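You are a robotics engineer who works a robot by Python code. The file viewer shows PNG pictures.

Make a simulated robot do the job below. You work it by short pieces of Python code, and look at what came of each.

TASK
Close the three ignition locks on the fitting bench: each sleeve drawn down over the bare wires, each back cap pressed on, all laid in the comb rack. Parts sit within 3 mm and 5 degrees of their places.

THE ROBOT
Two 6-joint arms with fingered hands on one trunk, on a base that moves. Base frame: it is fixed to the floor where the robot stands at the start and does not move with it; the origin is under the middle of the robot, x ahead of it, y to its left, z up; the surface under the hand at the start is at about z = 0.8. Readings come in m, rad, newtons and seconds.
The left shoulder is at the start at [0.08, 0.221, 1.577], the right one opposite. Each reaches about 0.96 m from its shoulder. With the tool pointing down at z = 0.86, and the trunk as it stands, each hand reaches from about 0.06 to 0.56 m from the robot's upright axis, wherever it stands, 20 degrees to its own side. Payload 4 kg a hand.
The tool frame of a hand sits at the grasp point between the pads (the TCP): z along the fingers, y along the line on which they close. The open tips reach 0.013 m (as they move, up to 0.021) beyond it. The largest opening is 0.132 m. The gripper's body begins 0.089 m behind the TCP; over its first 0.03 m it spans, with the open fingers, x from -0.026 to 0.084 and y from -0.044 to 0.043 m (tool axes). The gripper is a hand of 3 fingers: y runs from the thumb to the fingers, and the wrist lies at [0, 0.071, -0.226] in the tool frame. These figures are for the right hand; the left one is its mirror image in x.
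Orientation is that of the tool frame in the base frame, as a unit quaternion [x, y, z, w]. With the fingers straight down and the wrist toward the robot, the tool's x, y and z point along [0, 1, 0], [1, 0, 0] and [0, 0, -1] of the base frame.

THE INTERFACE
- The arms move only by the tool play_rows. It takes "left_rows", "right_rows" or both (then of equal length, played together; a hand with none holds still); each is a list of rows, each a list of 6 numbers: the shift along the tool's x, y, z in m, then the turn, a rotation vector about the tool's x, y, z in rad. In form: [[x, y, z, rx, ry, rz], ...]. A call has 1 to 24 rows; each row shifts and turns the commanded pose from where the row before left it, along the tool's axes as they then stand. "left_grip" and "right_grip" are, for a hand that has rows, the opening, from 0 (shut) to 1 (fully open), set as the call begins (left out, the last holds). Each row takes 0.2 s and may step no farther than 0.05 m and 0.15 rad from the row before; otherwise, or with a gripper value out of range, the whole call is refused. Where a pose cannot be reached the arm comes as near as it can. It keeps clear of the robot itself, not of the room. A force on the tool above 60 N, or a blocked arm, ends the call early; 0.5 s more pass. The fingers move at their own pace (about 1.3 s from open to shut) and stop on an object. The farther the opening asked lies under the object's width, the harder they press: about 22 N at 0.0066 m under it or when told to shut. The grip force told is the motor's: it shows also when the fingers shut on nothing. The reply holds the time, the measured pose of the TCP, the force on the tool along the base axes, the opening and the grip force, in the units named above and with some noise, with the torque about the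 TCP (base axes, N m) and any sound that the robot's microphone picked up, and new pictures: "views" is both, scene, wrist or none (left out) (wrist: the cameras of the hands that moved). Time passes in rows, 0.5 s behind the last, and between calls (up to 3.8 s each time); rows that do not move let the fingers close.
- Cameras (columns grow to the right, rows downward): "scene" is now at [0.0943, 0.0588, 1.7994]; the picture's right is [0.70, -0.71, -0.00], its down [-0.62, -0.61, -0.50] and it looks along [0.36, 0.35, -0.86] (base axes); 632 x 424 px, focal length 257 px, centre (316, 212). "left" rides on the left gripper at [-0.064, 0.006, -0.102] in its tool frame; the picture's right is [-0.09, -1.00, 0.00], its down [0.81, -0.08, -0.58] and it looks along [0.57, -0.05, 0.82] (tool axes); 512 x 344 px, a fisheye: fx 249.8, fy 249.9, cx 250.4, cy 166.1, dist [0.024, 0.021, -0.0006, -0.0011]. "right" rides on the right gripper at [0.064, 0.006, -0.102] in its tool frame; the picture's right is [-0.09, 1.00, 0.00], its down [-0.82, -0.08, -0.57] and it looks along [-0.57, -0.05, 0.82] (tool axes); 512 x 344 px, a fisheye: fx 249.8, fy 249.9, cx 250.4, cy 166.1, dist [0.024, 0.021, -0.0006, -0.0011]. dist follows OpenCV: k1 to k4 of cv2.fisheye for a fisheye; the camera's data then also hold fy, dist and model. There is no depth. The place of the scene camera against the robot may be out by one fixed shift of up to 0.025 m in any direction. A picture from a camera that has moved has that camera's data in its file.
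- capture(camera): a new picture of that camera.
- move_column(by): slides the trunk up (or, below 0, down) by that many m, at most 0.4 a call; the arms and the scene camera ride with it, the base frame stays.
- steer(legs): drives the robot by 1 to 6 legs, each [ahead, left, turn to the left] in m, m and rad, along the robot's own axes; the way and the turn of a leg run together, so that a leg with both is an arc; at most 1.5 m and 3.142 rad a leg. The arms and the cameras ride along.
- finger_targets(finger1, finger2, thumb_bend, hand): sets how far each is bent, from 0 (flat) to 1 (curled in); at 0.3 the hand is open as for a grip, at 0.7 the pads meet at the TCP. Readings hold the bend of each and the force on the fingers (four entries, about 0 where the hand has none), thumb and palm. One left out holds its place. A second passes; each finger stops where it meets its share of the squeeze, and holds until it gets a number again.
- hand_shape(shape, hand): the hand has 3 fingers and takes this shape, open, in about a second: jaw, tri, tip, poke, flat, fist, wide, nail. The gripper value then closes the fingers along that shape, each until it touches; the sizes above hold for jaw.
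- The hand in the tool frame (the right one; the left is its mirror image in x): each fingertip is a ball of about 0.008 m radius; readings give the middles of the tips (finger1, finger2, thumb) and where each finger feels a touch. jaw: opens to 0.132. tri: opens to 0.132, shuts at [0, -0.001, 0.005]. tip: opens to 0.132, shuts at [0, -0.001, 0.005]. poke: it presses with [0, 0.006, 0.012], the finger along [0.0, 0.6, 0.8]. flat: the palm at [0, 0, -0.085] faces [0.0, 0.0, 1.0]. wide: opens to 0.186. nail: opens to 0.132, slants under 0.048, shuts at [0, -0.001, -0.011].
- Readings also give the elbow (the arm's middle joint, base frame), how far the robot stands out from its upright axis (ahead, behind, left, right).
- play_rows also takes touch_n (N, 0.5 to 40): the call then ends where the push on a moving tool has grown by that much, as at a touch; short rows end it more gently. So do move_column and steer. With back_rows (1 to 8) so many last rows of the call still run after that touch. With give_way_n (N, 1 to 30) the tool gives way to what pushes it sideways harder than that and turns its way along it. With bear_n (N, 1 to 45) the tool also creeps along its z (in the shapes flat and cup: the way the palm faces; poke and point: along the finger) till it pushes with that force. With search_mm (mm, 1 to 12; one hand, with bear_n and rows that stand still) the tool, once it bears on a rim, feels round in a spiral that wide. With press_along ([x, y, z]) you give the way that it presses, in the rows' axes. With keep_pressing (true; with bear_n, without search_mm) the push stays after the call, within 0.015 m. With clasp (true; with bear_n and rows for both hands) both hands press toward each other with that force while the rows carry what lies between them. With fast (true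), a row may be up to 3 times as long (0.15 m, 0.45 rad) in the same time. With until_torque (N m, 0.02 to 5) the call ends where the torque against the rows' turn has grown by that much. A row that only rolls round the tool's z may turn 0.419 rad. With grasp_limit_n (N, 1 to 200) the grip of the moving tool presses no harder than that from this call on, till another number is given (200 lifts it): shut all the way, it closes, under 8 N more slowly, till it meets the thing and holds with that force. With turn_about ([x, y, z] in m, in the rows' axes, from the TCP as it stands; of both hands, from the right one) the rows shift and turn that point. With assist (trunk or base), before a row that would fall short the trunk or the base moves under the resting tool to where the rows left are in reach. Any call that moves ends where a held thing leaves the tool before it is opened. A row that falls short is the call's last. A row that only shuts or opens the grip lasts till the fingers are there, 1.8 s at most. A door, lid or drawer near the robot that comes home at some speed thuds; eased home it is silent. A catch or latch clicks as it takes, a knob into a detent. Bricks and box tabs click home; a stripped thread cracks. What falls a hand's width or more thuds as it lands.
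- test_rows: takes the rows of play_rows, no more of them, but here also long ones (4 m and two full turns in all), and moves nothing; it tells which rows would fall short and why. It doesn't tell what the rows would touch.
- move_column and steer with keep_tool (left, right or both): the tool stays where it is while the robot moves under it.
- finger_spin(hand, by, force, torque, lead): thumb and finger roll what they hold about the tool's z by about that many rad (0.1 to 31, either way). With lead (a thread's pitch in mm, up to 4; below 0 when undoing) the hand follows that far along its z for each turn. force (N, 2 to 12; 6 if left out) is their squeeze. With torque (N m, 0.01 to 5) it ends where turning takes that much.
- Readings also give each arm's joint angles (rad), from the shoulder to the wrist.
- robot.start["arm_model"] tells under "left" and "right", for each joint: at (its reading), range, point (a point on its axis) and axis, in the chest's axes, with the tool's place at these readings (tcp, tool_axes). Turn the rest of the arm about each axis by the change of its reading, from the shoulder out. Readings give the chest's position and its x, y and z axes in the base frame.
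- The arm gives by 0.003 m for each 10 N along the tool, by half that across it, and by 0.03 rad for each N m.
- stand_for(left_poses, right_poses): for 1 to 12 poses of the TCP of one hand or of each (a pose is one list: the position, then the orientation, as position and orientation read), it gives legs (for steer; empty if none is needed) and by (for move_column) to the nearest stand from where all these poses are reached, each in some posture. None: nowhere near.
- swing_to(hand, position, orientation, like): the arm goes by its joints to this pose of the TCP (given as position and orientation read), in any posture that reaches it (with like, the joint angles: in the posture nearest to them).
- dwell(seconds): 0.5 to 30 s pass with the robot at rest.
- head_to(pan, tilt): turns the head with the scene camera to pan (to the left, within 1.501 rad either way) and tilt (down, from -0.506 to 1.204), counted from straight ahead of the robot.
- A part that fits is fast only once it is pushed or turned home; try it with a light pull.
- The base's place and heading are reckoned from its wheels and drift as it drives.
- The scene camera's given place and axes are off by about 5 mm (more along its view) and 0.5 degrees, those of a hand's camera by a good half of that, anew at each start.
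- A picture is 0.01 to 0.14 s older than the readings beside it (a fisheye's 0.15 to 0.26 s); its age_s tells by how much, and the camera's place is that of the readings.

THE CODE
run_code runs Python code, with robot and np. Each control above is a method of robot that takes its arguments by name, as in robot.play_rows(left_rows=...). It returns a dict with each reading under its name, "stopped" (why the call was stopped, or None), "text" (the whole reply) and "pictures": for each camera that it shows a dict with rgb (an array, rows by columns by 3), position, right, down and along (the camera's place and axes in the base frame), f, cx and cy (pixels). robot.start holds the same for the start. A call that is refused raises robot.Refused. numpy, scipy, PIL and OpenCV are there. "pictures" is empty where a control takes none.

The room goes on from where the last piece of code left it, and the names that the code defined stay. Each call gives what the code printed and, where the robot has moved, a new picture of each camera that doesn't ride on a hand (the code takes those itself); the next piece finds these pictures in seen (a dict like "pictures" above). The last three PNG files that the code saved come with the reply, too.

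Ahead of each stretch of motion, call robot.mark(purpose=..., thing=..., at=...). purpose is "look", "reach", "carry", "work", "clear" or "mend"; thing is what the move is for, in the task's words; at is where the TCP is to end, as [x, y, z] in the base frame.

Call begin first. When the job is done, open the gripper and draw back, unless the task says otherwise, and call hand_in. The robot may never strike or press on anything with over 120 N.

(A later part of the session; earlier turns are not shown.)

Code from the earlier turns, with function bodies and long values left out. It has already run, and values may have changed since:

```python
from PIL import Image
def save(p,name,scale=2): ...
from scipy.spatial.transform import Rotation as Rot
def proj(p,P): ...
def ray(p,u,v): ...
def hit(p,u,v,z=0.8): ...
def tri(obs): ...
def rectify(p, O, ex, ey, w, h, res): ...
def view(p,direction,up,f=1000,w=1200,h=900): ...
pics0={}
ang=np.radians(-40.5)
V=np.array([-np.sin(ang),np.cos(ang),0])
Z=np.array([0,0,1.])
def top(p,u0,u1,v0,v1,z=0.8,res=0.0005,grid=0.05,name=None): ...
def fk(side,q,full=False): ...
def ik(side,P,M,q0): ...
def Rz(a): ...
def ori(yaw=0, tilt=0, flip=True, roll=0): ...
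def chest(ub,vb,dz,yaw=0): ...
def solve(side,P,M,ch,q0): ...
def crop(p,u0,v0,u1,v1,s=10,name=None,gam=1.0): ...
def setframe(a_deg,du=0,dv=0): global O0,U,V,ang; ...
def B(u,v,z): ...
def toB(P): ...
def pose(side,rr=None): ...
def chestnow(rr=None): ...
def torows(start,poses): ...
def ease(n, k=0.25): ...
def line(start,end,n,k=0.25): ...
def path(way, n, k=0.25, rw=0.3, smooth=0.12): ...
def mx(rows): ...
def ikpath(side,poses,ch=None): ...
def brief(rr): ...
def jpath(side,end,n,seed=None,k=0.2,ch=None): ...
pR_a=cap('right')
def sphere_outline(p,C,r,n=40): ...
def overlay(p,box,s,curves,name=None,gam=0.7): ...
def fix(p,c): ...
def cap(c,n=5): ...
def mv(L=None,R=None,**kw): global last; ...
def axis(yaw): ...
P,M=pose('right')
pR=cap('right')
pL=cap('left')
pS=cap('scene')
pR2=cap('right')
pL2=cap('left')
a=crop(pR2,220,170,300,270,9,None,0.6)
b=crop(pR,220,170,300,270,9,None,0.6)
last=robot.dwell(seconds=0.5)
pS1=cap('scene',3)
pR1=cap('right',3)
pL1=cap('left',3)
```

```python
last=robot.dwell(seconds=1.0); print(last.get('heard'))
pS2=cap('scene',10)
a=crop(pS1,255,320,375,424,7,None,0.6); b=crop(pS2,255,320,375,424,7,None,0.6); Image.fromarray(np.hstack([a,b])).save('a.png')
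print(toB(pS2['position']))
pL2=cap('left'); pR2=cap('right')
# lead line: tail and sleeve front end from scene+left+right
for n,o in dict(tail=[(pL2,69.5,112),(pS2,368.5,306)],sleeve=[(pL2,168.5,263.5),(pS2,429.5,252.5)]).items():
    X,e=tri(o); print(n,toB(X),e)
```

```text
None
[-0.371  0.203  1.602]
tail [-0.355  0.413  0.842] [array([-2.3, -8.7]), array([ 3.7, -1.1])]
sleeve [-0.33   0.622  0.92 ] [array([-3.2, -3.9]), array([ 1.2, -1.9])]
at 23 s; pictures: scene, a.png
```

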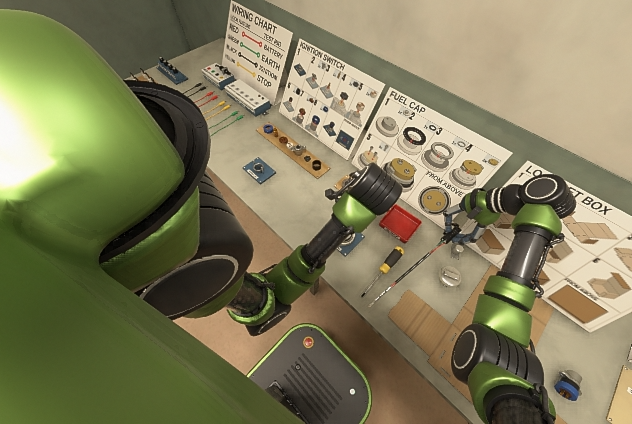

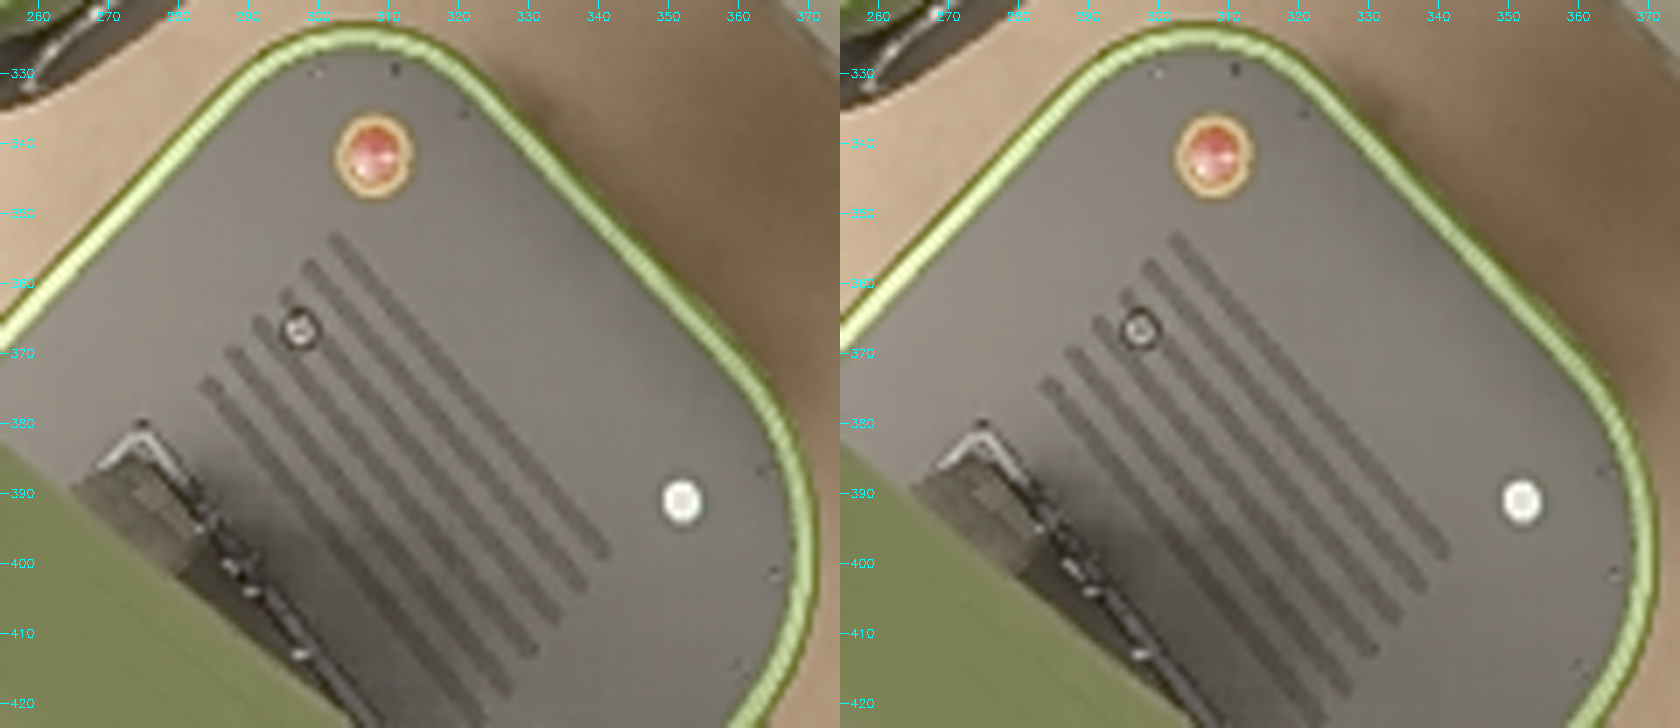

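```python
for n,o in dict(btn=[(pics0['scene'],310,345.7),(pics0['right'],128.7,27.3)],led=[(pics0['scene'],348.5,388.7),(pics0['right'],146.2,98.3)],
                colL=[(pics0['scene'],281.5,380),(pics0['right'],82.5,44.5)]).items():
    X,e=tri(o); print(n,X,e)
def robframe(rr=None):
    rr=rr or last; x,y,h=rr['robot x, y, heading']; return np.array([x,y,0]),Rz(h)
o,Rb=robframe()
for z in [0.2,0.25,0.3]:
    print(z,[ (n,Rb.T@(hit(pS2,u,v,z)-o)) for n,u,v in [('cap',297.4,366.6),('btn',307.8,342),('led',352,391.2),('col',275,381),('front',340,350)]])
```

```text
btn [0.123 0.138 0.196] [array([0.1, 0.1]), array([-0. , -0.1])]
led [ 0.125 -0.145  0.203] [array([0.7, 0.4]), array([-0.4, -0.8])]
colL [-0.092  0.128  0.204] [array([0.4, 0.4]), array([-0.2, -0.6])]
0.2 [('cap', array([0.012, 0.107, 0.2  ])), ('btn', array([0.118, 0.146, 0.2  ])), ('led', array([ 0.12 , -0.136,  0.2  ])), ('col', array([-0.098,  0.139,  0.2  ])), ('front', array([0.203, 0.011, 0.2  ]))]
0.25 [('cap', array([0.015, 0.105, 0.25 ])), ('btn', array([0.117, 0.143, 0.25 ])), ('led', array([ 0.118, -0.129,  0.25 ])), ('col', array([-0.092,  0.136,  0.25 ])), ('front', array([0.199, 0.013, 0.25 ]))]
0.3 [('cap', array([0.018, 0.104, 0.3  ])), ('btn', array([0.116, 0.14 , 0.3  ])), ('led', array([ 0.117, -0.122,  0.3  ])), ('col', array([-0.085,  0.133,  0.3  ])), ('front', array([0.195, 0.015, 0.3  ]))]
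at 23 s; pictures: none, as the robot has not moved
```

```python
def oriR(yawdeg,lean=0,Rb=None):
    # tool y pointing at yawdeg from robot-ahead, z down; lean about tool x
    Rb=robframe()[1] if Rb is None else Rb
    y=Rb@Rz(np.radians(yawdeg))@[1,0,0]; z=-Z; x=np.cross(y,z)
    return np.stack([x,y,z],1)@Rot.from_rotvec([np.radians(lean),0,0]).as_matrix()
capR=np.array([0.015,0.105,0.205])
for yw in [0,45,90,135]:
    P=o+Rb@capR; M=oriR(yw)
    t=robot.test_rows(left_rows=torows(pose('left'),[(P+[0,0,0.1],M),(P+[0,0,0.01],M)]))
    print(yw,t['text'][:400])
    s=robot.stand_for(left_poses=[list(P+[0,0,0.01])+list(Rot.from_matrix(M).as_quat())]); print('   ',s['text'])
    for dz in [-0.45,-0.55,-0.65]:
        ch=(o+[0,0,1.5774+dz],Rb)
        print('   ',dz,*solve('left',P,M,ch,[0,-.5,0,1,0,-.5,yw/57.]))
```

```text
0 left hand would fall short: row 1, 2 (row 1: the arm is stretched; short by 0.166 m and 0.489 rad; no clear posture reaches the last pose from here; it does with the base 0.0 m ahead and -0.3 to the left and the trunk moved by -0.3; with assist the robot looks for a place from which the rows are in reach)
left fingertips at the last pose, as now bent (base frame): [[-0.215, 0.38, 0.209], [-0.233, 
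    legs: [[0.0, -0.225, 0.0]]
by: -0.4
    -0.45 [ 1.648 -0.455  0.     0.609 -1.464 -0.704 -0.24 ] 3.10288732890212e-08
    -0.55 [ 1.651 -0.83   0.     1.345 -1.095 -0.809 -0.747] 7.245896315680717e-09
    -0.65 [ 1.654 -1.068  0.     1.781 -0.951 -0.911 -0.971] 5.726050064331124e-10
45 left hand would fall short: row 1, 2 (row 1: joint 6 at its end (1 is at the shoulder); short by 0.581 m and 2.286 rad; no clear posture reaches the last pose from here; with assist the robot looks for a place from which the rows are in reach)
left fingertips at the last pose, as now bent (base frame): [[-0.23, 0.395, 0.209], [-0.254, 0.393, 0.209], [-0.238, 0.344, 0.21]]
    legs: [[0.075, -0.225, 0.0]]
by: -0.4
    -0.45 [ 1.392 -0.424  0.     0.691 -0.478 -0.93  -0.186] 1.3958155567263371e-12
    -0.55 [ 1.397 -0.767  0.     1.384 -0.403 -1.247 -0.356] 1.6686128655276797e-09
    -0.65 [ 1.402 -0.988  0.     1.816 -0.387 -1.441 -0.443] 1.609624250008145e-13
90 left hand would fall short: row 1, 2 (row 1: joint 6 at its end (1 is at the shoulder); short by 0.423 m and 1.257 rad; no clear posture reaches the last pose from here; with assist the robot looks for a place from which the rows are in reach)
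left fingertips at the last pose, as now bent (base frame): [[-0.252, 0.394, 0.209], [-0.267, 0.376, 0.209], [-0.221, 0.353, 0.21]]
    legs: [[-0.225, -0.15, 0.0]]
by: -0.4
    -0.45 [ 0.623 -0.434  0.     0.681  0.755 -0.864  0.269] 1.4754698484886358e-08
    -0.55 [ 0.625 -0.781  0.     1.379  0.61  -1.138  0.531] 3.5667975649525407e-10
    -0.65 [ 0.626 -1.005  0.     1.812  0.567 -1.312  0.653] 1.1150235515933873e-10
135 left hand would fall short: row 1, 2 (row 1: joint 1 at its end (1 is at the shoulder); short by 0.211 m and 0.401 rad; no clear posture reaches the last pose from here; it does with the base -0.3 m ahead and 0.0 to the left and the trunk moved by -0.3; with assist the robot looks for a place from which the rows are in reach)
left fingertips at the last pose, as now bent (base frame): [[-0.266, 0.
    legs: [[-0.075, -0.225, 0.0]]
by: -0.4
    -0.45 [ 0.527 -0.46   0.     0.58   1.681 -0.675  0.191] 5.867751996197675e-10
    -0.55 [ 0.528 -0.846  0.     1.333  1.234 -0.718  0.765] 7.369522796570275e-12
    -0.65 [ 0.529 -1.089  0.     1.77   1.047 -0.8    1.021] 1.5741117395945836e-09
at 23 s; pictures: scene
```

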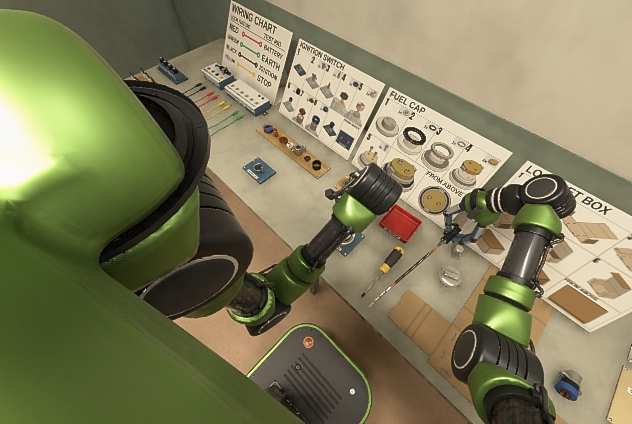

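```python
import time
t0=time.time()
def sf(side,Pr,M):
    s=robot.stand_for(**{side+'_poses':[list(o+Rb@np.array(Pr))+list(Rot.from_matrix(M).as_quat())]}); return s['text'].replace('\n',' ')
for yw in [0,60,-90]:
    for z in [0.22,0.235,0.25,0.28,0.32,0.38]:
        print(yw,z,sf('left',[0.015,0.105,z],oriR(yw)),round(time.time()-t0,1))
```

```text
0 0.22 legs: [[0.0, -0.225, 0.0]] by: -0.4 0.4
0 0.235 legs: [[0.0, -0.225, 0.0]] by: -0.4 0.7
0 0.25 legs: [[0.0, -0.225, 0.0]] by: -0.4 1.0
0 0.28 legs: [] by: -0.3 1.2
0 0.32 legs: [] by: -0.3 1.5
0 0.38 legs: [] by: -0.2 1.7
60 0.22 legs: [[-0.225, -0.15, 0.0]] by: -0.4 2.2
60 0.235 legs: [[-0.075, -0.225, 0.0]] by: -0.4 2.6
60 0.25 legs: [[-0.075, -0.225, 0.0]] by: -0.4 3.0
60 0.28 legs: [[-0.075, 0.0, 0.0]] by: -0.3 3.2
60 0.32 legs: [[0.0, 0.075, 0.0]] by: -0.3 3.6
60 0.38 legs: [[-0.075, 0.0, 0.0]] by: -0.2 3.9
-90 0.22 legs: [[0.15, -0.225, 0.0]] by: -0.4 4.3
-90 0.235 legs: [[-0.225, -0.15, 0.0]] by: -0.4 4.7
-90 0.25 legs: [[-0.075, -0.225, 0.0]] by: -0.4 5.0
-90 0.28 legs: [[-0.075, -0.075, 0.0]] by: -0.3 5.2
-90 0.32 legs: [[-0.075, 0.0, 0.0]] by: -0.3 5.5
-90 0.38 legs: [[-0.075, -0.075, 0.0]] by: -0.2 5.7
at 23 s; pictures: scene
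```

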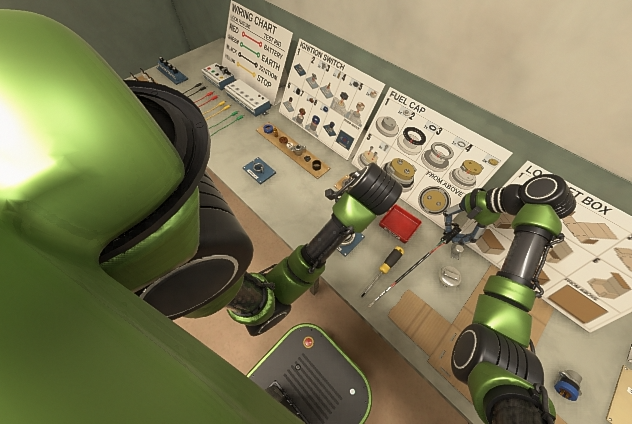

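```python
for z in [0.255,0.26,0.265,0.27,0.275]:
    print(z,sf('left',[0.015,0.105,z],oriR(0)),'|',sf('left',[0.10,0.105,z],oriR(0)),'|',sf('right',[0.10,0.0,z],oriR(0)))
for x in [0.2,0.23,0.26,0.29,0.32]:
    print(x,sf('left',[x,0.105,0.2],oriR(90)),'|',sf('left',[x,0.105,0.22],oriR(90)))
for z in [0.02,0.005,-0.01]:
    print('floor',z,sf('left',[0.36,0.2,z],oriR(0)),sf('left',[0.36,0.2,z],oriR(150)))
```

```text
0.255 legs: [[0.0, -0.225, 0.0]] by: -0.4 | legs: [[-0.15, -0.15, 0.0]] by: -0.4 | legs: [[-0.15, 0.225, 0.0]] by: -0.4
0.26 legs: [[0.0, -0.225, 0.0]] by: -0.4 | legs: [[-0.15, -0.15, 0.0]] by: -0.4 | legs: [[-0.15, 0.225, 0.0]] by: -0.4
0.265 legs: [[0.0, -0.225, 0.0]] by: -0.4 | legs: [[0.075, -0.225, 0.0]] by: -0.4 | legs: [[-0.15, 0.3, 0.0]] by: -0.4
0.27 legs: [[0.0, -0.225, 0.0]] by: -0.4 | legs: [[0.075, -0.225, 0.0]] by: -0.4 | legs: [[-0.15, 0.3, 0.0]] by: -0.4
0.275 legs: [] by: -0.4 | legs: [] by: -0.4 | legs: [] by: -0.4
0.2 legs: [[-0.075, -0.075, 0.0]] by: -0.5 | legs: [[-0.075, -0.075, 0.0]] by: -0.4
0.23 legs: [[-0.075, 0.0, 0.0]] by: -0.5 | legs: [[-0.075, 0.0, 0.0]] by: -0.4
0.26 legs: [[-0.075, 0.0, 0.0]] by: -0.5 | legs: [[-0.075, 0.0, 0.0]] by: -0.5
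0.29 legs: [[0.0, -0.075, 0.0]] by: -0.5 | legs: [[0.0, -0.075, 0.0]] by: -0.4
0.32 legs: [] by: -0.5 | legs: [] by: -0.5
floor 0.02 legs: [[0.075, 0.0, 0.0], [0.0, 0.0, -0.262]] by: -0.6 legs: [[0.0, -0.075, 0.0]] by: -0.6
floor 0.005 legs: [[0.075, -0.075, 0.0], [0.0, 0.0, -0.262]] by: -0.6 legs: [[0.0, -0.075, 0.0]] by: -0.6
floor -0.01 legs: [[0.15, -0.15, 0.0]] by: -0.6 legs: [[0.15, -0.075, 0.0], [0.0, 0.0, -0.262]] by: -0.6
at 23 s; pictures: scene
```

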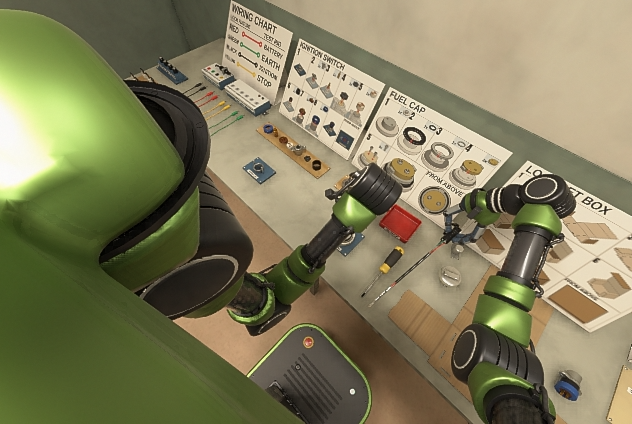

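```python
ch=chestnow()
st=pose('left')
def rp(x,y,z): return o+Rb@np.array([x,y,z])
mid=(rp(0.15,0.12,0.56),oriR(-60))
Lp=jpath('left',mid,14,[-.5,-.3,0,.8,0,-.8,-.5])
for x in [0.05,0.0,-0.03,-0.06,-0.1]:
    M=oriR(-90)
    rows=torows(st,Lp+[(rp(0.1,0.05,0.54),M),(rp(x,0.03,0.54),M)])
    print(x,robot.test_rows(left_rows=rows)['text'].split('\n')[0][:300],'||',sf('left',[x,0.03,0.54],M))
```

```text
left q1 [-0.961 -0.28   0.     1.255 -0.055 -1.671 -0.072] 0.0
0.05 every row is in reach || legs: [] by: -0.1
0.0 left hand would fall short: row 16 (row 16: the arm would meet the robot's body; short by 0.026 m and 0.0 rad; no clear posture reaches the last pose from here; it does with the base -0.1 m ahead and 0.0 to the left; it does with the tool turned by [-0.524, -0.052, 0.0] rad about the base axes; with || legs: [[-0.075, 0.0, 0.0]] by: -0.1
-0.03 left hand would fall short: row 16 (row 16: the arm would meet the robot's body; short by 0.056 m and 0.0 rad; no clear posture reaches the last pose from here; it does with the base -0.1 m ahead and 0.0 to the left; with assist the robot looks for a place from which the rows are in reach) || legs: [[-0.075, 0.0, 0.0]] by: -0.1
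-0.06 left hand would fall short: row 16 (row 16: the arm would meet the robot's body; short by 0.086 m and 0.0 rad; no clear posture reaches the last pose from here; it does with the base -0.1 m ahead and 0.0 to the left; with assist the robot looks for a place from which the rows are in reach) || legs: [[-0.15, 0.0, 0.0]] by: -0.1
-0.1 left hand would fall short: row 16 (row 16: the arm would meet the robot's body; short by 0.126 m and 0.0 rad; no clear posture reaches the last pose from here; it does with the base -0.2 m ahead and 0.0 to the left; with assist the robot looks for a place from which the rows are in reach) || legs: [[-0.15, 0.0, 0.0]] by: -0.1
at 23 s; pictures: scene
```

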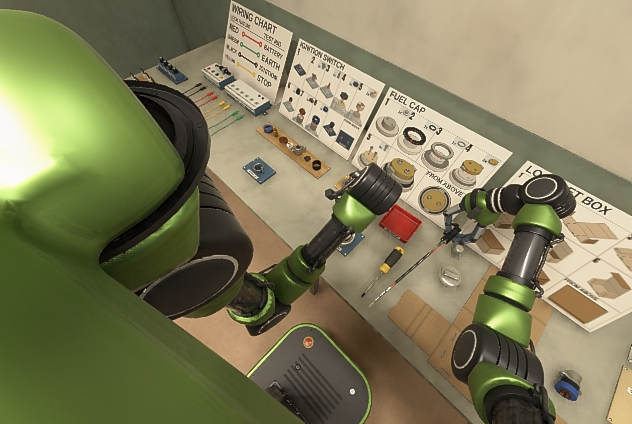

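```python
M=oriR(-90)
for x in [0.022,0.028,0.034,0.04,0.046]:
    print(x,sf('left',[x,0.03,0.54],M))
def lim(side,xy,M,lo=0.19,hi=0.33):
    if not sf(side,[*xy,hi],M).startswith('legs: [] '): return None
    for i in range(6):
        m=(lo+hi)/2
        if sf(side,[*xy,m],M).startswith('legs: [] '): hi=m
        else: lo=m
    return round(hi,4)
for nm,rv in [('0',[0,0,0]),('x+30',[30,0,0]),('x-30',[-30,0,0]),('y+30',[0,30,0]),('y-30',[0,-30,0])]:
    print(nm,lim('left',[0.015,0.105],oriR(0)@Rot.from_rotvec(np.radians(rv)).as_matrix()))
```

```text
0.022 legs: [[-0.075, 0.0, 0.0]] by: -0.1
0.028 legs: [] by: -0.1
0.034 legs: [] by: -0.1
0.04 legs: [] by: -0.1
0.046 legs: [] by: -0.1
0 0.2753
x+30 None
x-30 None
y+30 0.2819
y-30 0.2819
at 23 s; pictures: scene
```

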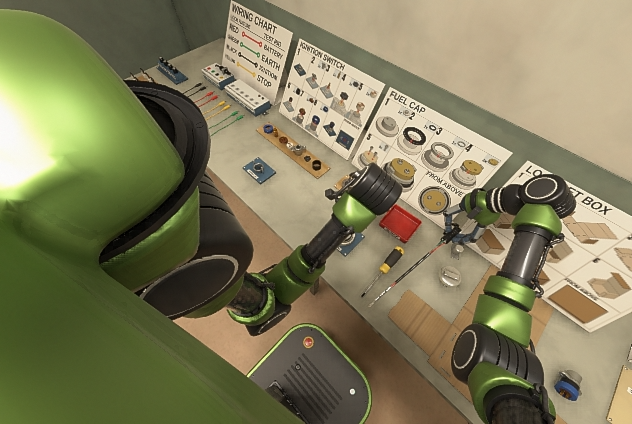

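```python
a=crop(pL2,50,90,220,320,5,None,0.8); b=crop(pR2,225,160,300,275,10,None,0.6); Image.fromarray(np.hstack([a,b])).save('b.png')
for n,(u,v) in dict(c1=(422,410),c2=(452,470),c3=(450,515),shelf=(158,372),shelf2=(190,410),crateR=(880,340),stool=(912,270),stool2=(960,245),bench=(512,600)).items():
    print(n,toB(hit(pR_a,u/2,v/2,0)))
setframe(-40.5)
for n,(u,v) in dict(st1=(558,366),st2=(651,385),st3=(527,437),cr1=(302,430),cr2=(457,500),cr3=(145,366),cr4=(190,390),corner=(408,628)).items():
    print(n,toB(hit(pics0['right'],u/2,v/2,0)))
setframe(-39.45)
top(pR_a,-2,1.5,-2.5,0.6,z=0,res=0.003,grid=0.5,name='a.png')
```

```text
c1 [-0.986 -0.883  0.   ]
c2 [-1.021 -1.457  0.   ]
c3 [-1.216 -2.062  0.   ]
shelf [-2.123 -0.376  0.   ]
shelf2 [-2.164 -0.674  0.   ]
crateR [ 1.128 -0.924  0.   ]
stool [ 1.127 -0.496  0.   ]
stool2 [ 1.352 -0.397  0.   ]
bench [-1.308 -4.598  0.   ]
st1 [ 1.006 -0.181  0.   ]
st2 [ 1.289 -0.076  0.   ]
st3 [ 1.112 -0.47   0.   ]
cr1 [ 0.487 -0.9    0.   ]
cr2 [ 1.112 -0.901  0.   ]
cr3 [-0.109 -0.997  0.   ]
cr4 [ 0.075 -0.99   0.   ]
corner [ 1.577 -2.22   0.   ]
at 23 s; pictures: b.png, a.png
```

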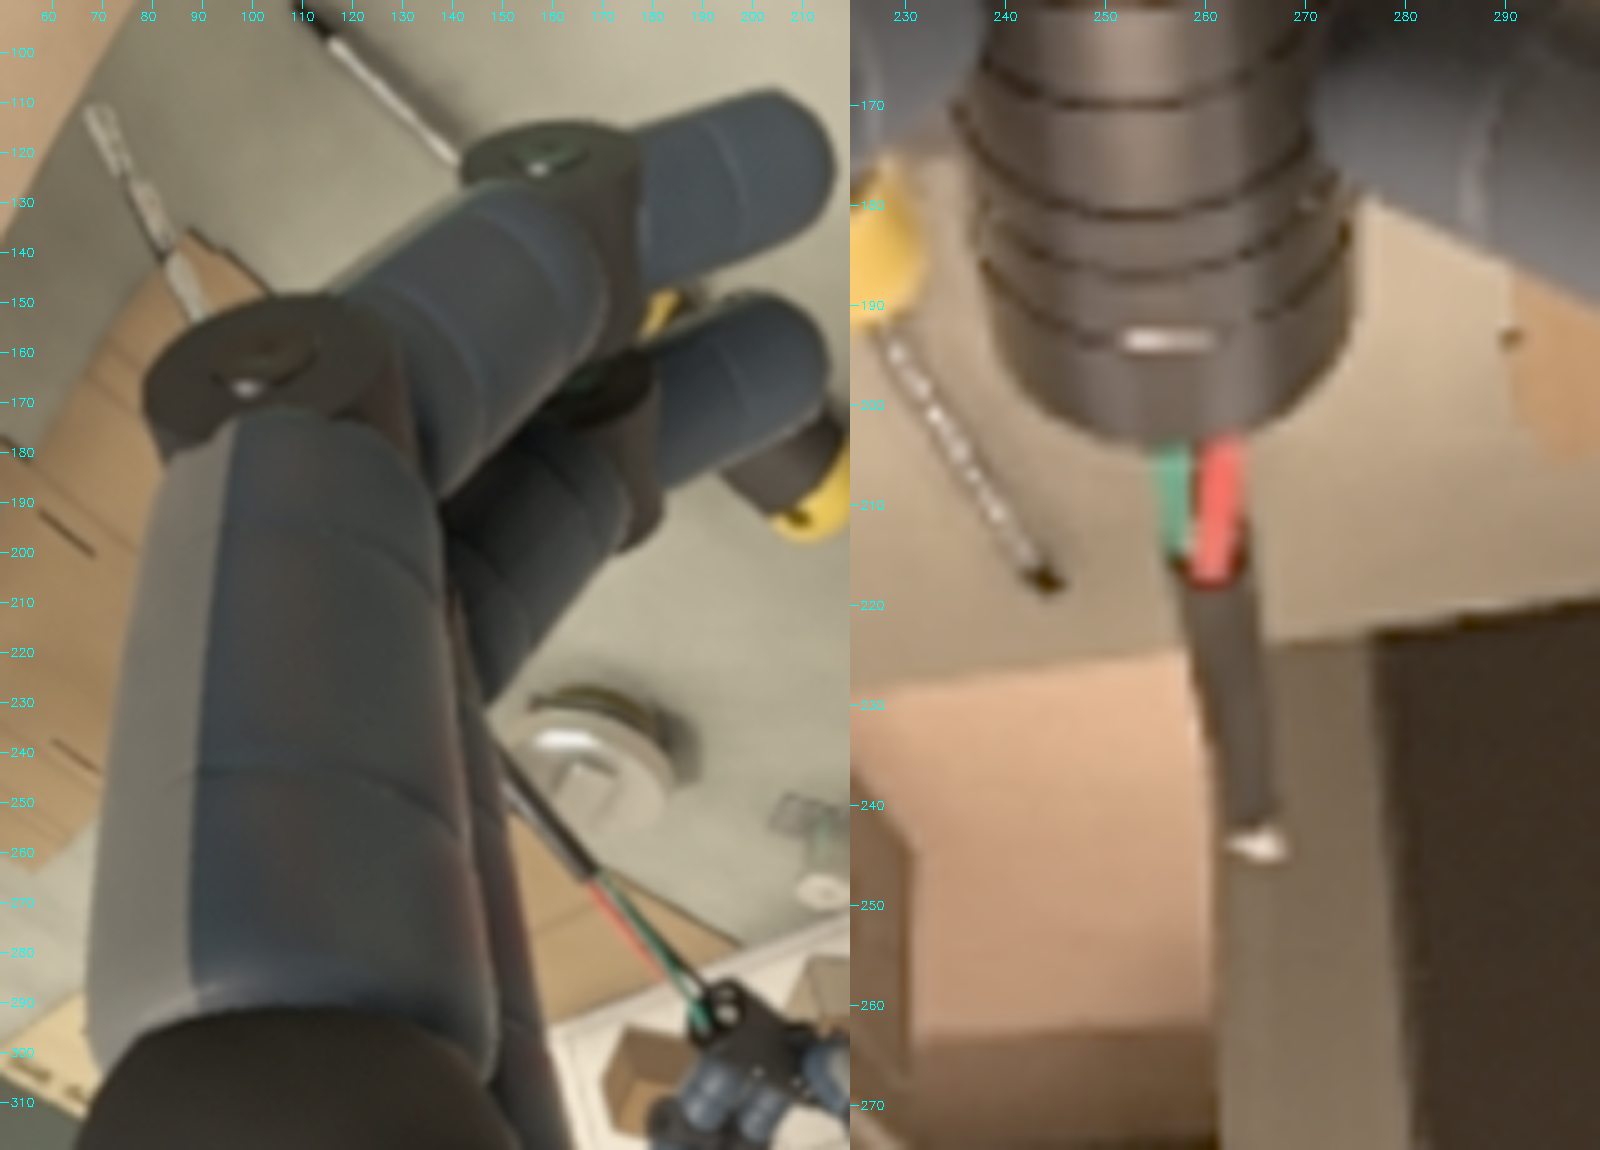

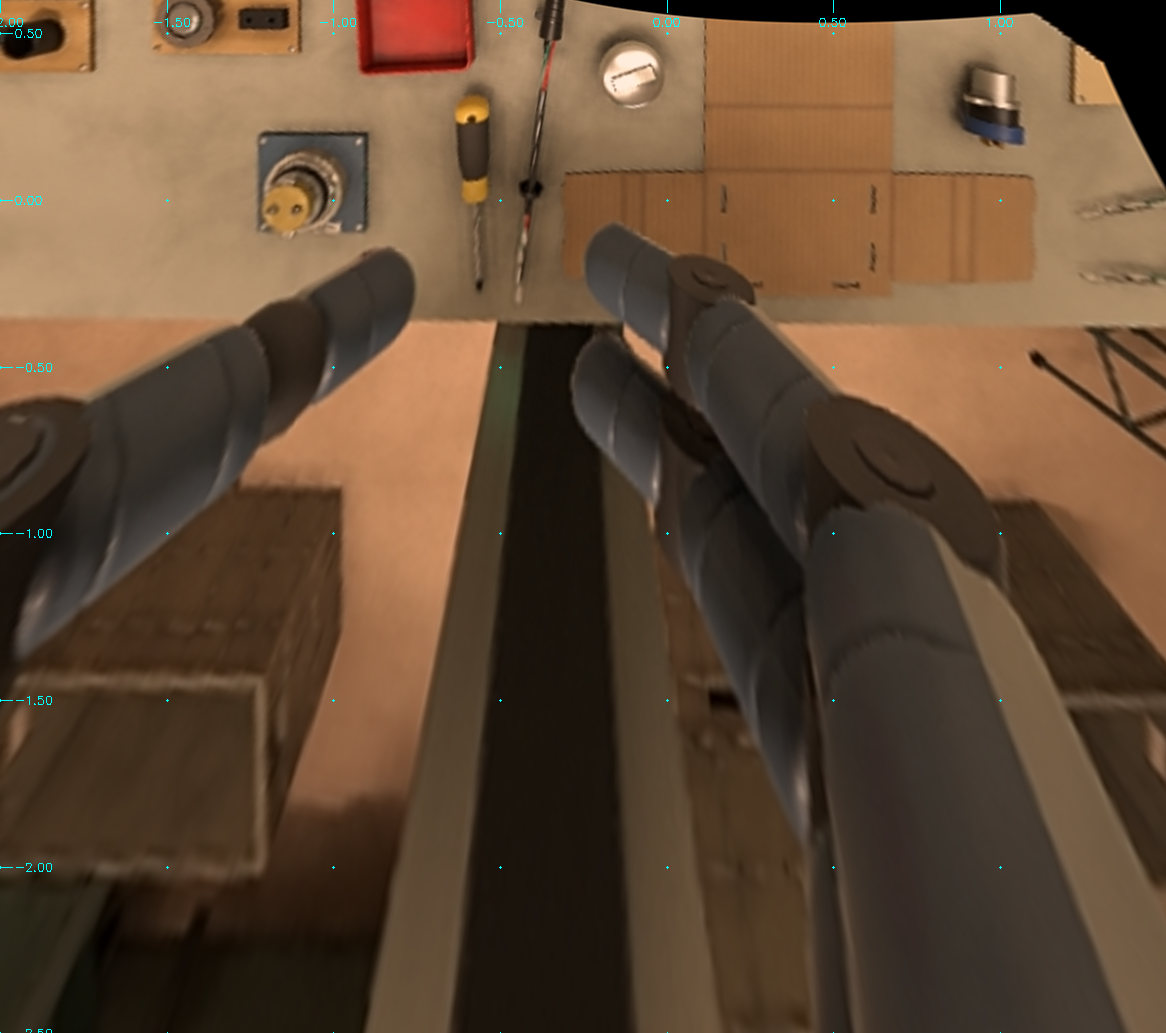

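```python
P,M=pose('right')
pts={}
for n,o_ in dict(tail=[(pL2,67.5,111),(pR2,265.3,244.3)],sleeve=[(pL2,168,264.5),(pR2,260.5,214.5)]).items():
    X,e=tri(o_); pts[n]=X; print(n,toB(X),e,'tool',M.T@(X-P))
d=pts['tail']-pts['sleeve']; print('slope',np.degrees(np.arcsin(d[2]/np.linalg.norm(d))),np.linalg.norm(d), np.linalg.norm(pts['sleeve']-P))
# points along lead seen by left camera, intersected with the lead's vertical plane
nrm=np.cross(d,Z); nrm/=np.linalg.norm(nrm)
for u,v in [(67.5,111),(78.5,131),(90,153),(148,238),(168,264.5),(180,279),(192,292)]:
    r_=ray(pL2,u,v); X=pL2['position']+r_*((pts['tail']-pL2['position'])@nrm)/(r_@nrm); print(toB(X),M.T@(X-P))
# scene camera offset estimate
for n,(u,v) in dict(tail=(368.5,306),sleeve=(429.5,252.5)).items(): print(proj(pS2,pts[n])-[u,v])
```

```text
tail [-0.354  0.422  0.848] [array([ 1.3, -0.6]), array([0.7, 0.7])] tool [-0.273  0.     0.154]
sleeve [-0.323  0.632  0.92 ] [array([ 0.1, -0.1]), array([0.2, 0.1])] tool [-0.08  0.    0.04]
slope -18.58379623616475 0.2241093922727072 0.08970707726910634
[-0.355  0.421  0.851] [-0.274  0.     0.152]
[-0.35   0.448  0.859] [-0.249  0.     0.138]
[-0.346  0.476  0.87 ] [-0.224  0.     0.122]
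[-0.329  0.592  0.906] [-0.117  0.     0.062]
[-0.323  0.632  0.92 ] [-0.08  0.    0.04]
[-0.319  0.656  0.928] [-0.058  0.     0.027]
[-0.315  0.681  0.935] [-0.035  0.     0.015]
[ 6.263 -3.558]
[ 4.992 -2.41 ]
at 23 s; pictures: none, as the robot has not moved
```

```python
tipT=np.array([-0.2735,0,0.153])
def oriRob(yaw,tilt,Rb):
    # as ori(), but with yaw counted from the robot's own right
    h=np.arctan2(Rb[1,0],Rb[0,0]); return Rz(h-np.pi/2-ang)@ori(yaw,tilt)
for dz in [-0.5,-0.6]:
  for yaw in [35,45,55,65]:
    ch=(o+[0,0,1.5774+dz],Rb); M=oriRob(yaw,-12,Rb); q=[0,-.3,0,1.5,.5,-1.2,2.5]
    for tip in [(0.015,0.105,0.203),(-0.02,0.17,0.203),(-0.05,0.25,0.203)]:
        Pt=rp(*tip)-M@tipT; q,e=solve('right',Pt,M,ch,q); print(dz,yaw,Rb.T@(Pt-o),q,round(e,4))
```

```text
-0.5 35 [ 0.187 -0.14   0.296] [-0.031 -0.591  0.     1.545  0.941 -0.644  1.949] 0.0
-0.5 35 [ 0.152 -0.075  0.296] [-0.765 -0.591  0.     1.534  0.412 -0.236  3.002] 0.0146
-0.5 35 [0.122 0.005 0.296] [-0.939 -0.482  0.     1.424  0.56  -0.194  3.002] 0.0651
-0.5 45 [ 0.227 -0.107  0.296] [-0.234 -0.469  0.     1.494  0.865 -0.67   2.066] 0.0
-0.5 45 [ 0.192 -0.042  0.296] [-0.777 -0.467  0.     1.494  0.489 -0.361  2.809] 0.0
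-0.5 45 [0.162 0.038 0.296] [-0.979 -0.355  0.     1.384  0.45  -0.304  3.002] 0.0373
-0.5 55 [ 0.26  -0.067  0.296] [-0.368 -0.338  0.     1.415  0.827 -0.73   2.09 ] 0.0
-0.5 55 [ 0.225 -0.002  0.296] [-0.744 -0.327  0.     1.408  0.654 -0.505  2.517] 0.0
-0.5 55 [0.195 0.078 0.296] [-1.034 -0.216  0.     1.312  0.36  -0.398  3.002] 0.0088
-0.5 65 [ 0.286 -0.022  0.296] [-0.481 -0.201  0.     1.308  0.816 -0.791  2.067] 0.0
-0.5 65 [0.251 0.043 0.296] [-0.768 -0.177  0.     1.287  0.722 -0.613  2.356] 0.0
-0.5 65 [0.221 0.123 0.296] [-1.028 -0.061  0.     1.174  0.52  -0.478  2.725] 0.0
-0.6 35 [ 0.187 -0.14   0.296] [-0.032 -0.742  0.     1.942  0.733 -0.809  2.226] 0.0
-0.6 35 [ 0.152 -0.075  0.296] [-0.667 -0.747  0.     1.932  0.369 -0.492  3.002] 0.0206
-0.6 35 [0.122 0.005 0.296] [-0.803 -0.656  0.     1.851  0.493 -0.467  3.002] 0.0771
-0.6 45 [ 0.227 -0.107  0.296] [-0.234 -0.601  0.     1.892  0.671 -0.862  2.332] 0.0
-0.6 45 [ 0.192 -0.042  0.296] [-0.764 -0.599  0.     1.891  0.314 -0.611  3.002] 0.0013
-0.6 45 [0.162 0.038 0.296] [-0.886 -0.497  0.     1.795  0.417 -0.582  3.002] 0.0516
-0.6 55 [ 0.26  -0.067  0.296] [-0.368 -0.457  0.     1.818  0.653 -0.941  2.347] 0.0
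-0.6 55 [ 0.225 -0.002  0.296] [-0.743 -0.445  0.     1.811  0.447 -0.75   2.769] 0.0
-0.6 55 [0.195 0.078 0.296] [-0.967 -0.335  0.     1.715  0.349 -0.687  3.002] 0.0239
-0.6 65 [ 0.286 -0.022  0.296] [-0.481 -0.314  0.     1.72   0.656 -1.014  2.322] 0.0
-0.6 65 [0.251 0.043 0.296] [-0.767 -0.289  0.     1.701  0.526 -0.86   2.617] 0.0
-0.6 65 [0.221 0.123 0.296] [-1.027 -0.175  0.     1.604  0.336 -0.767  2.949] 0.0
at 23 s; pictures: none, as the robot has not moved
```

```python
robot.mark(purpose="mend",thing="back cap of the third lock",at=list(B(0.25,0.23,0.94)))
last=robot.steer(legs=[[-0.49,-0.56,0]]); brief(last); print(last['robot x, y, heading'],toB(np.r_[last['robot x, y, heading'][:2],0]))
pS3=cap('scene',8); pR3=cap('right'); pL3=cap('left')
crop(pS3,230,300,400,424,7,'a.png',0.6); save(pR3,'b.png'); save(pL3,'c.png')
```

```text
stopped: None clock 27.1
left B [0.0417, 0.0351, 0.9832] F [ 0.4 -0.5 -0.1] T [ 0.    0.01 -0.02] gap 0.0325 grip 0.1 ff [0.0, 0.0, 0.0, 0.0, 0.0, 0.0] 
   q [-0.169, -0.037, 0.0, 2.358, -0.574, -1.82, -2.478] tips [[-0.0115, 0.0249, 0.0055], [0.0114, 0.0245, 0.0053], [-0.0001, -0.0247, 0.004]]
right B [0.2664, 0.2077, 0.9413] F [-0.1 -0.8 -0.1] T [0.04 0.02 0.  ] gap 0.0157 grip 22.6 ff [9.9, 10.1, 0.0, 0.0, 20.3, 0.0] 
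   q [-0.253, 0.595, 0.0, 1.302, 0.721, -1.714, 2.218] tips [[0.0121, 0.0149, 0.0044], [-0.0119, 0.0159, 0.0057], [-0.0001, -0.0154, 0.0034]]
right_touch : [[0.0128, 0.0104, 0.0046], [-0.0122, 0.0106, 0.0066], [0.0, -0.0093, 0.0038]]
[-0.0535, -0.4732, 0.864] [ 0.259 -0.399  0.   ]
at 27 s; pictures: scene, a.png, b.png, c.png
```

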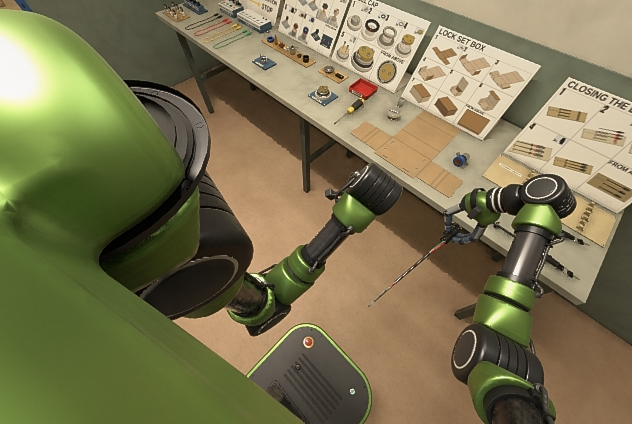

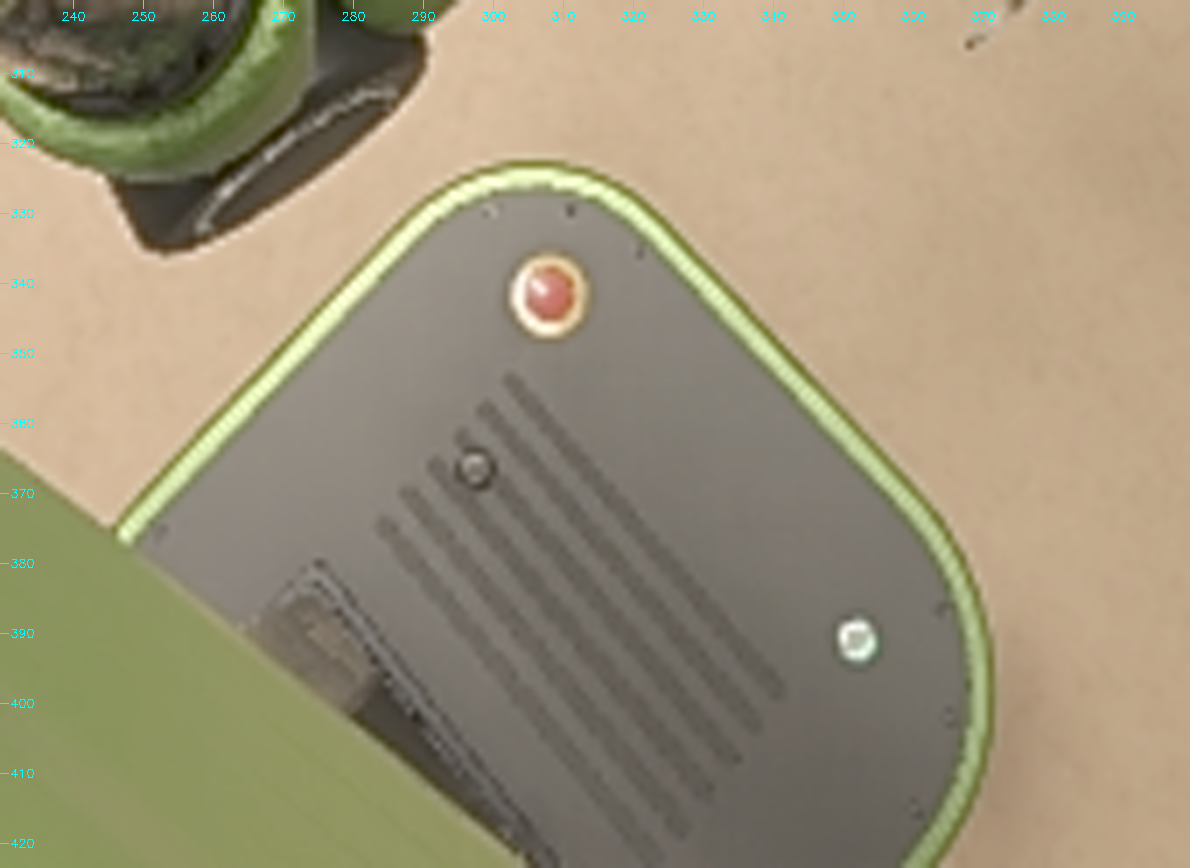

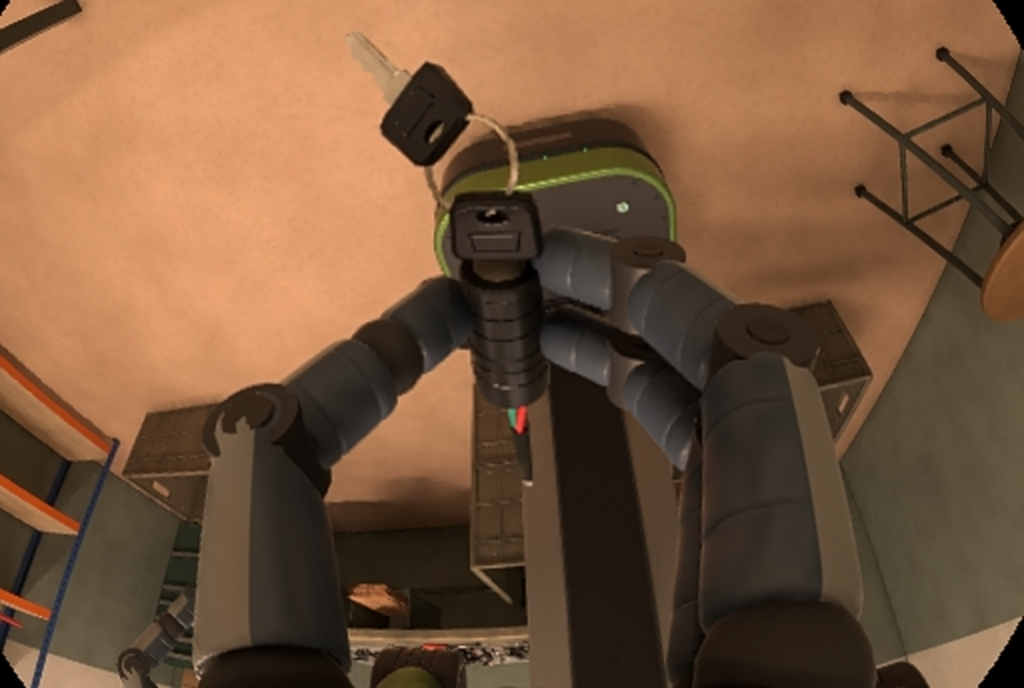

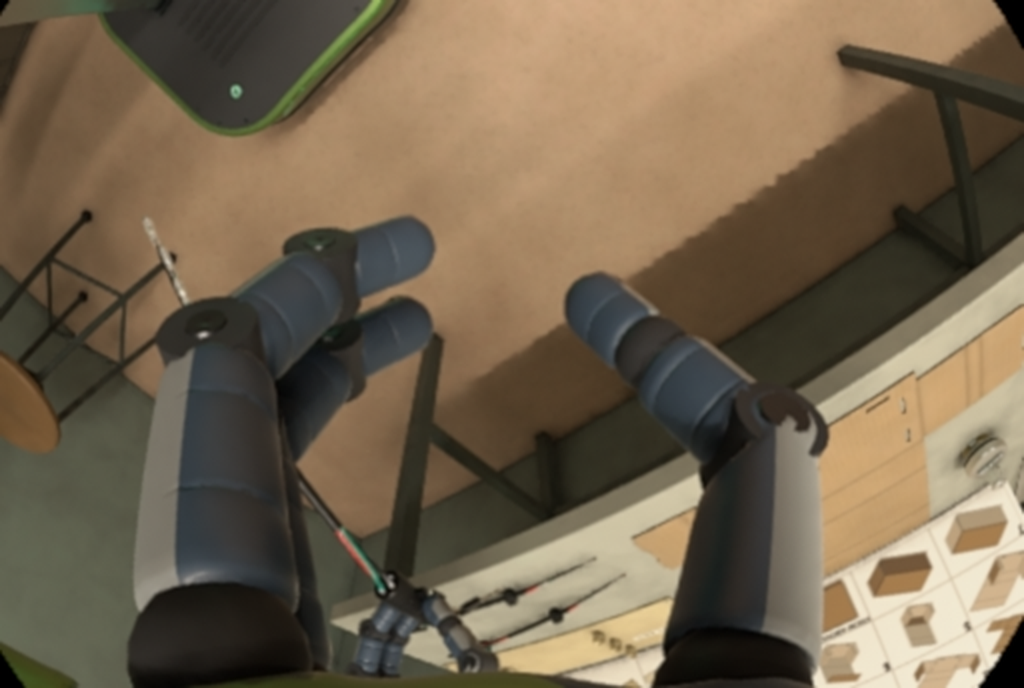

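```python
o,Rb=robframe()
def toR(P): return Rb.T@(np.asarray(P)-o)
Mh=oriRob(58,-12,Rb); Ph=rp(0.045,0.055,0.25)-Mh@tipT
robot.mark(purpose="mend",thing="back cap of the third lock",at=list(Ph))
last=robot.move_column(by=-0.3); print(last['stopped'])
pS4=cap('scene',8)
st=pose('right')
way=[st,(rp(0.45,-0.06,0.42),oriRob(68,-12,Rb)),(Ph,Mh)]
Rp=path(way,18,smooth=0.25); Rr=torows(st,Rp); print(mx(Rr)); print(ikpath('right',Rp)[::3])
print(np.array([toR(p+m@tipT) for p,m in Rp])[::2])
t=robot.test_rows(right_rows=Rr)['text']; print(t)
if t.startswith('every'):
    mv(R=Rp)
    last=robot.dwell(seconds=0.5)
pS5=cap('scene',8); pR5=cap('right'); pL5=cap('left')
a=crop(pS4,230,300,400,424,5,None,0.6); b=crop(pS5,230,300,400,424,5,None,0.6); Image.fromarray(np.hstack([a,b])).save('a.png'); save(pR5,'b.png'); save(pL5,'c.png')
```

```text
None
(18, np.float64(0.0309), np.float64(0.03))
[[-0.25   0.588  0.     1.281  0.719 -1.693  2.206  0.   ]
 [-0.239  0.435  0.     1.38   0.707 -1.623  2.202  0.   ]
 [-0.219  0.242  0.     1.448  0.696 -1.49   2.168  0.   ]
 [-0.198  0.061  0.     1.488  0.7   -1.342  2.123  0.   ]
 [-0.172 -0.121  0.     1.522  0.722 -1.191  2.071  0.   ]
 [-0.142 -0.286  0.     1.553  0.76  -1.058  2.009  0.   ]]
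[[0.307 0.048 0.543]
 [0.288 0.048 0.514]
 [0.258 0.05  0.467]
 [0.227 0.051 0.418]
 [0.194 0.052 0.373]
 [0.158 0.053 0.333]
 [0.119 0.054 0.298]
 [0.077 0.055 0.27 ]
 [0.051 0.055 0.254]]
every row is in reach
right fingertips at the last pose, as now bent (base frame): [[0.236, -0.324, 0.334], [0.214, -0.332, 0.339], [0.216, -0.298, 0.339]]
stopped: None clock 36.4
left B [0.0435, 0.0359, 0.6827] F [0.5 0.4 0. ] T [0.02 0.03 0.02] gap 0.0325 grip 0.1 ff [0.0, 0.0, 0.0, 0.0, 0.0, 0.1] 
   q [-0.168, -0.04, 0.0, 2.347, -0.572, -1.81, -2.471] tips [[-0.0115, 0.0249, 0.0055], [0.0114, 0.0245, 0.0053], [-0.0001, -0.0247, 0.004]]
right B [0.3695, -0.1012, 0.3418] F [ 0.9  0.1 -0.4] T [ 0.02 -0.04 -0.01] gap 0.0147 grip 21.6 ff [10.3, 10.2, 0.1, 0.0, 20.3, 0.1] 
   q [-0.126, -0.33, 0.0, 1.552, 0.777, -1.025, 1.979] tips [[0.0117, 0.0131, 0.0044], [-0.0129, 0.0147, 0.0044], [0.0001, -0.017, 0.0045]]
right_touch : [[0.0125, 0.0088, 0.004], [-0.0117, 0.0088, 0.0065], [-0.0006, -0.0106, 0.0042]]
right joints allow a turn about the tool's z of : [0.524, -1.92]
at 37 s; pictures: scene, a.png, b.png, c.png
```

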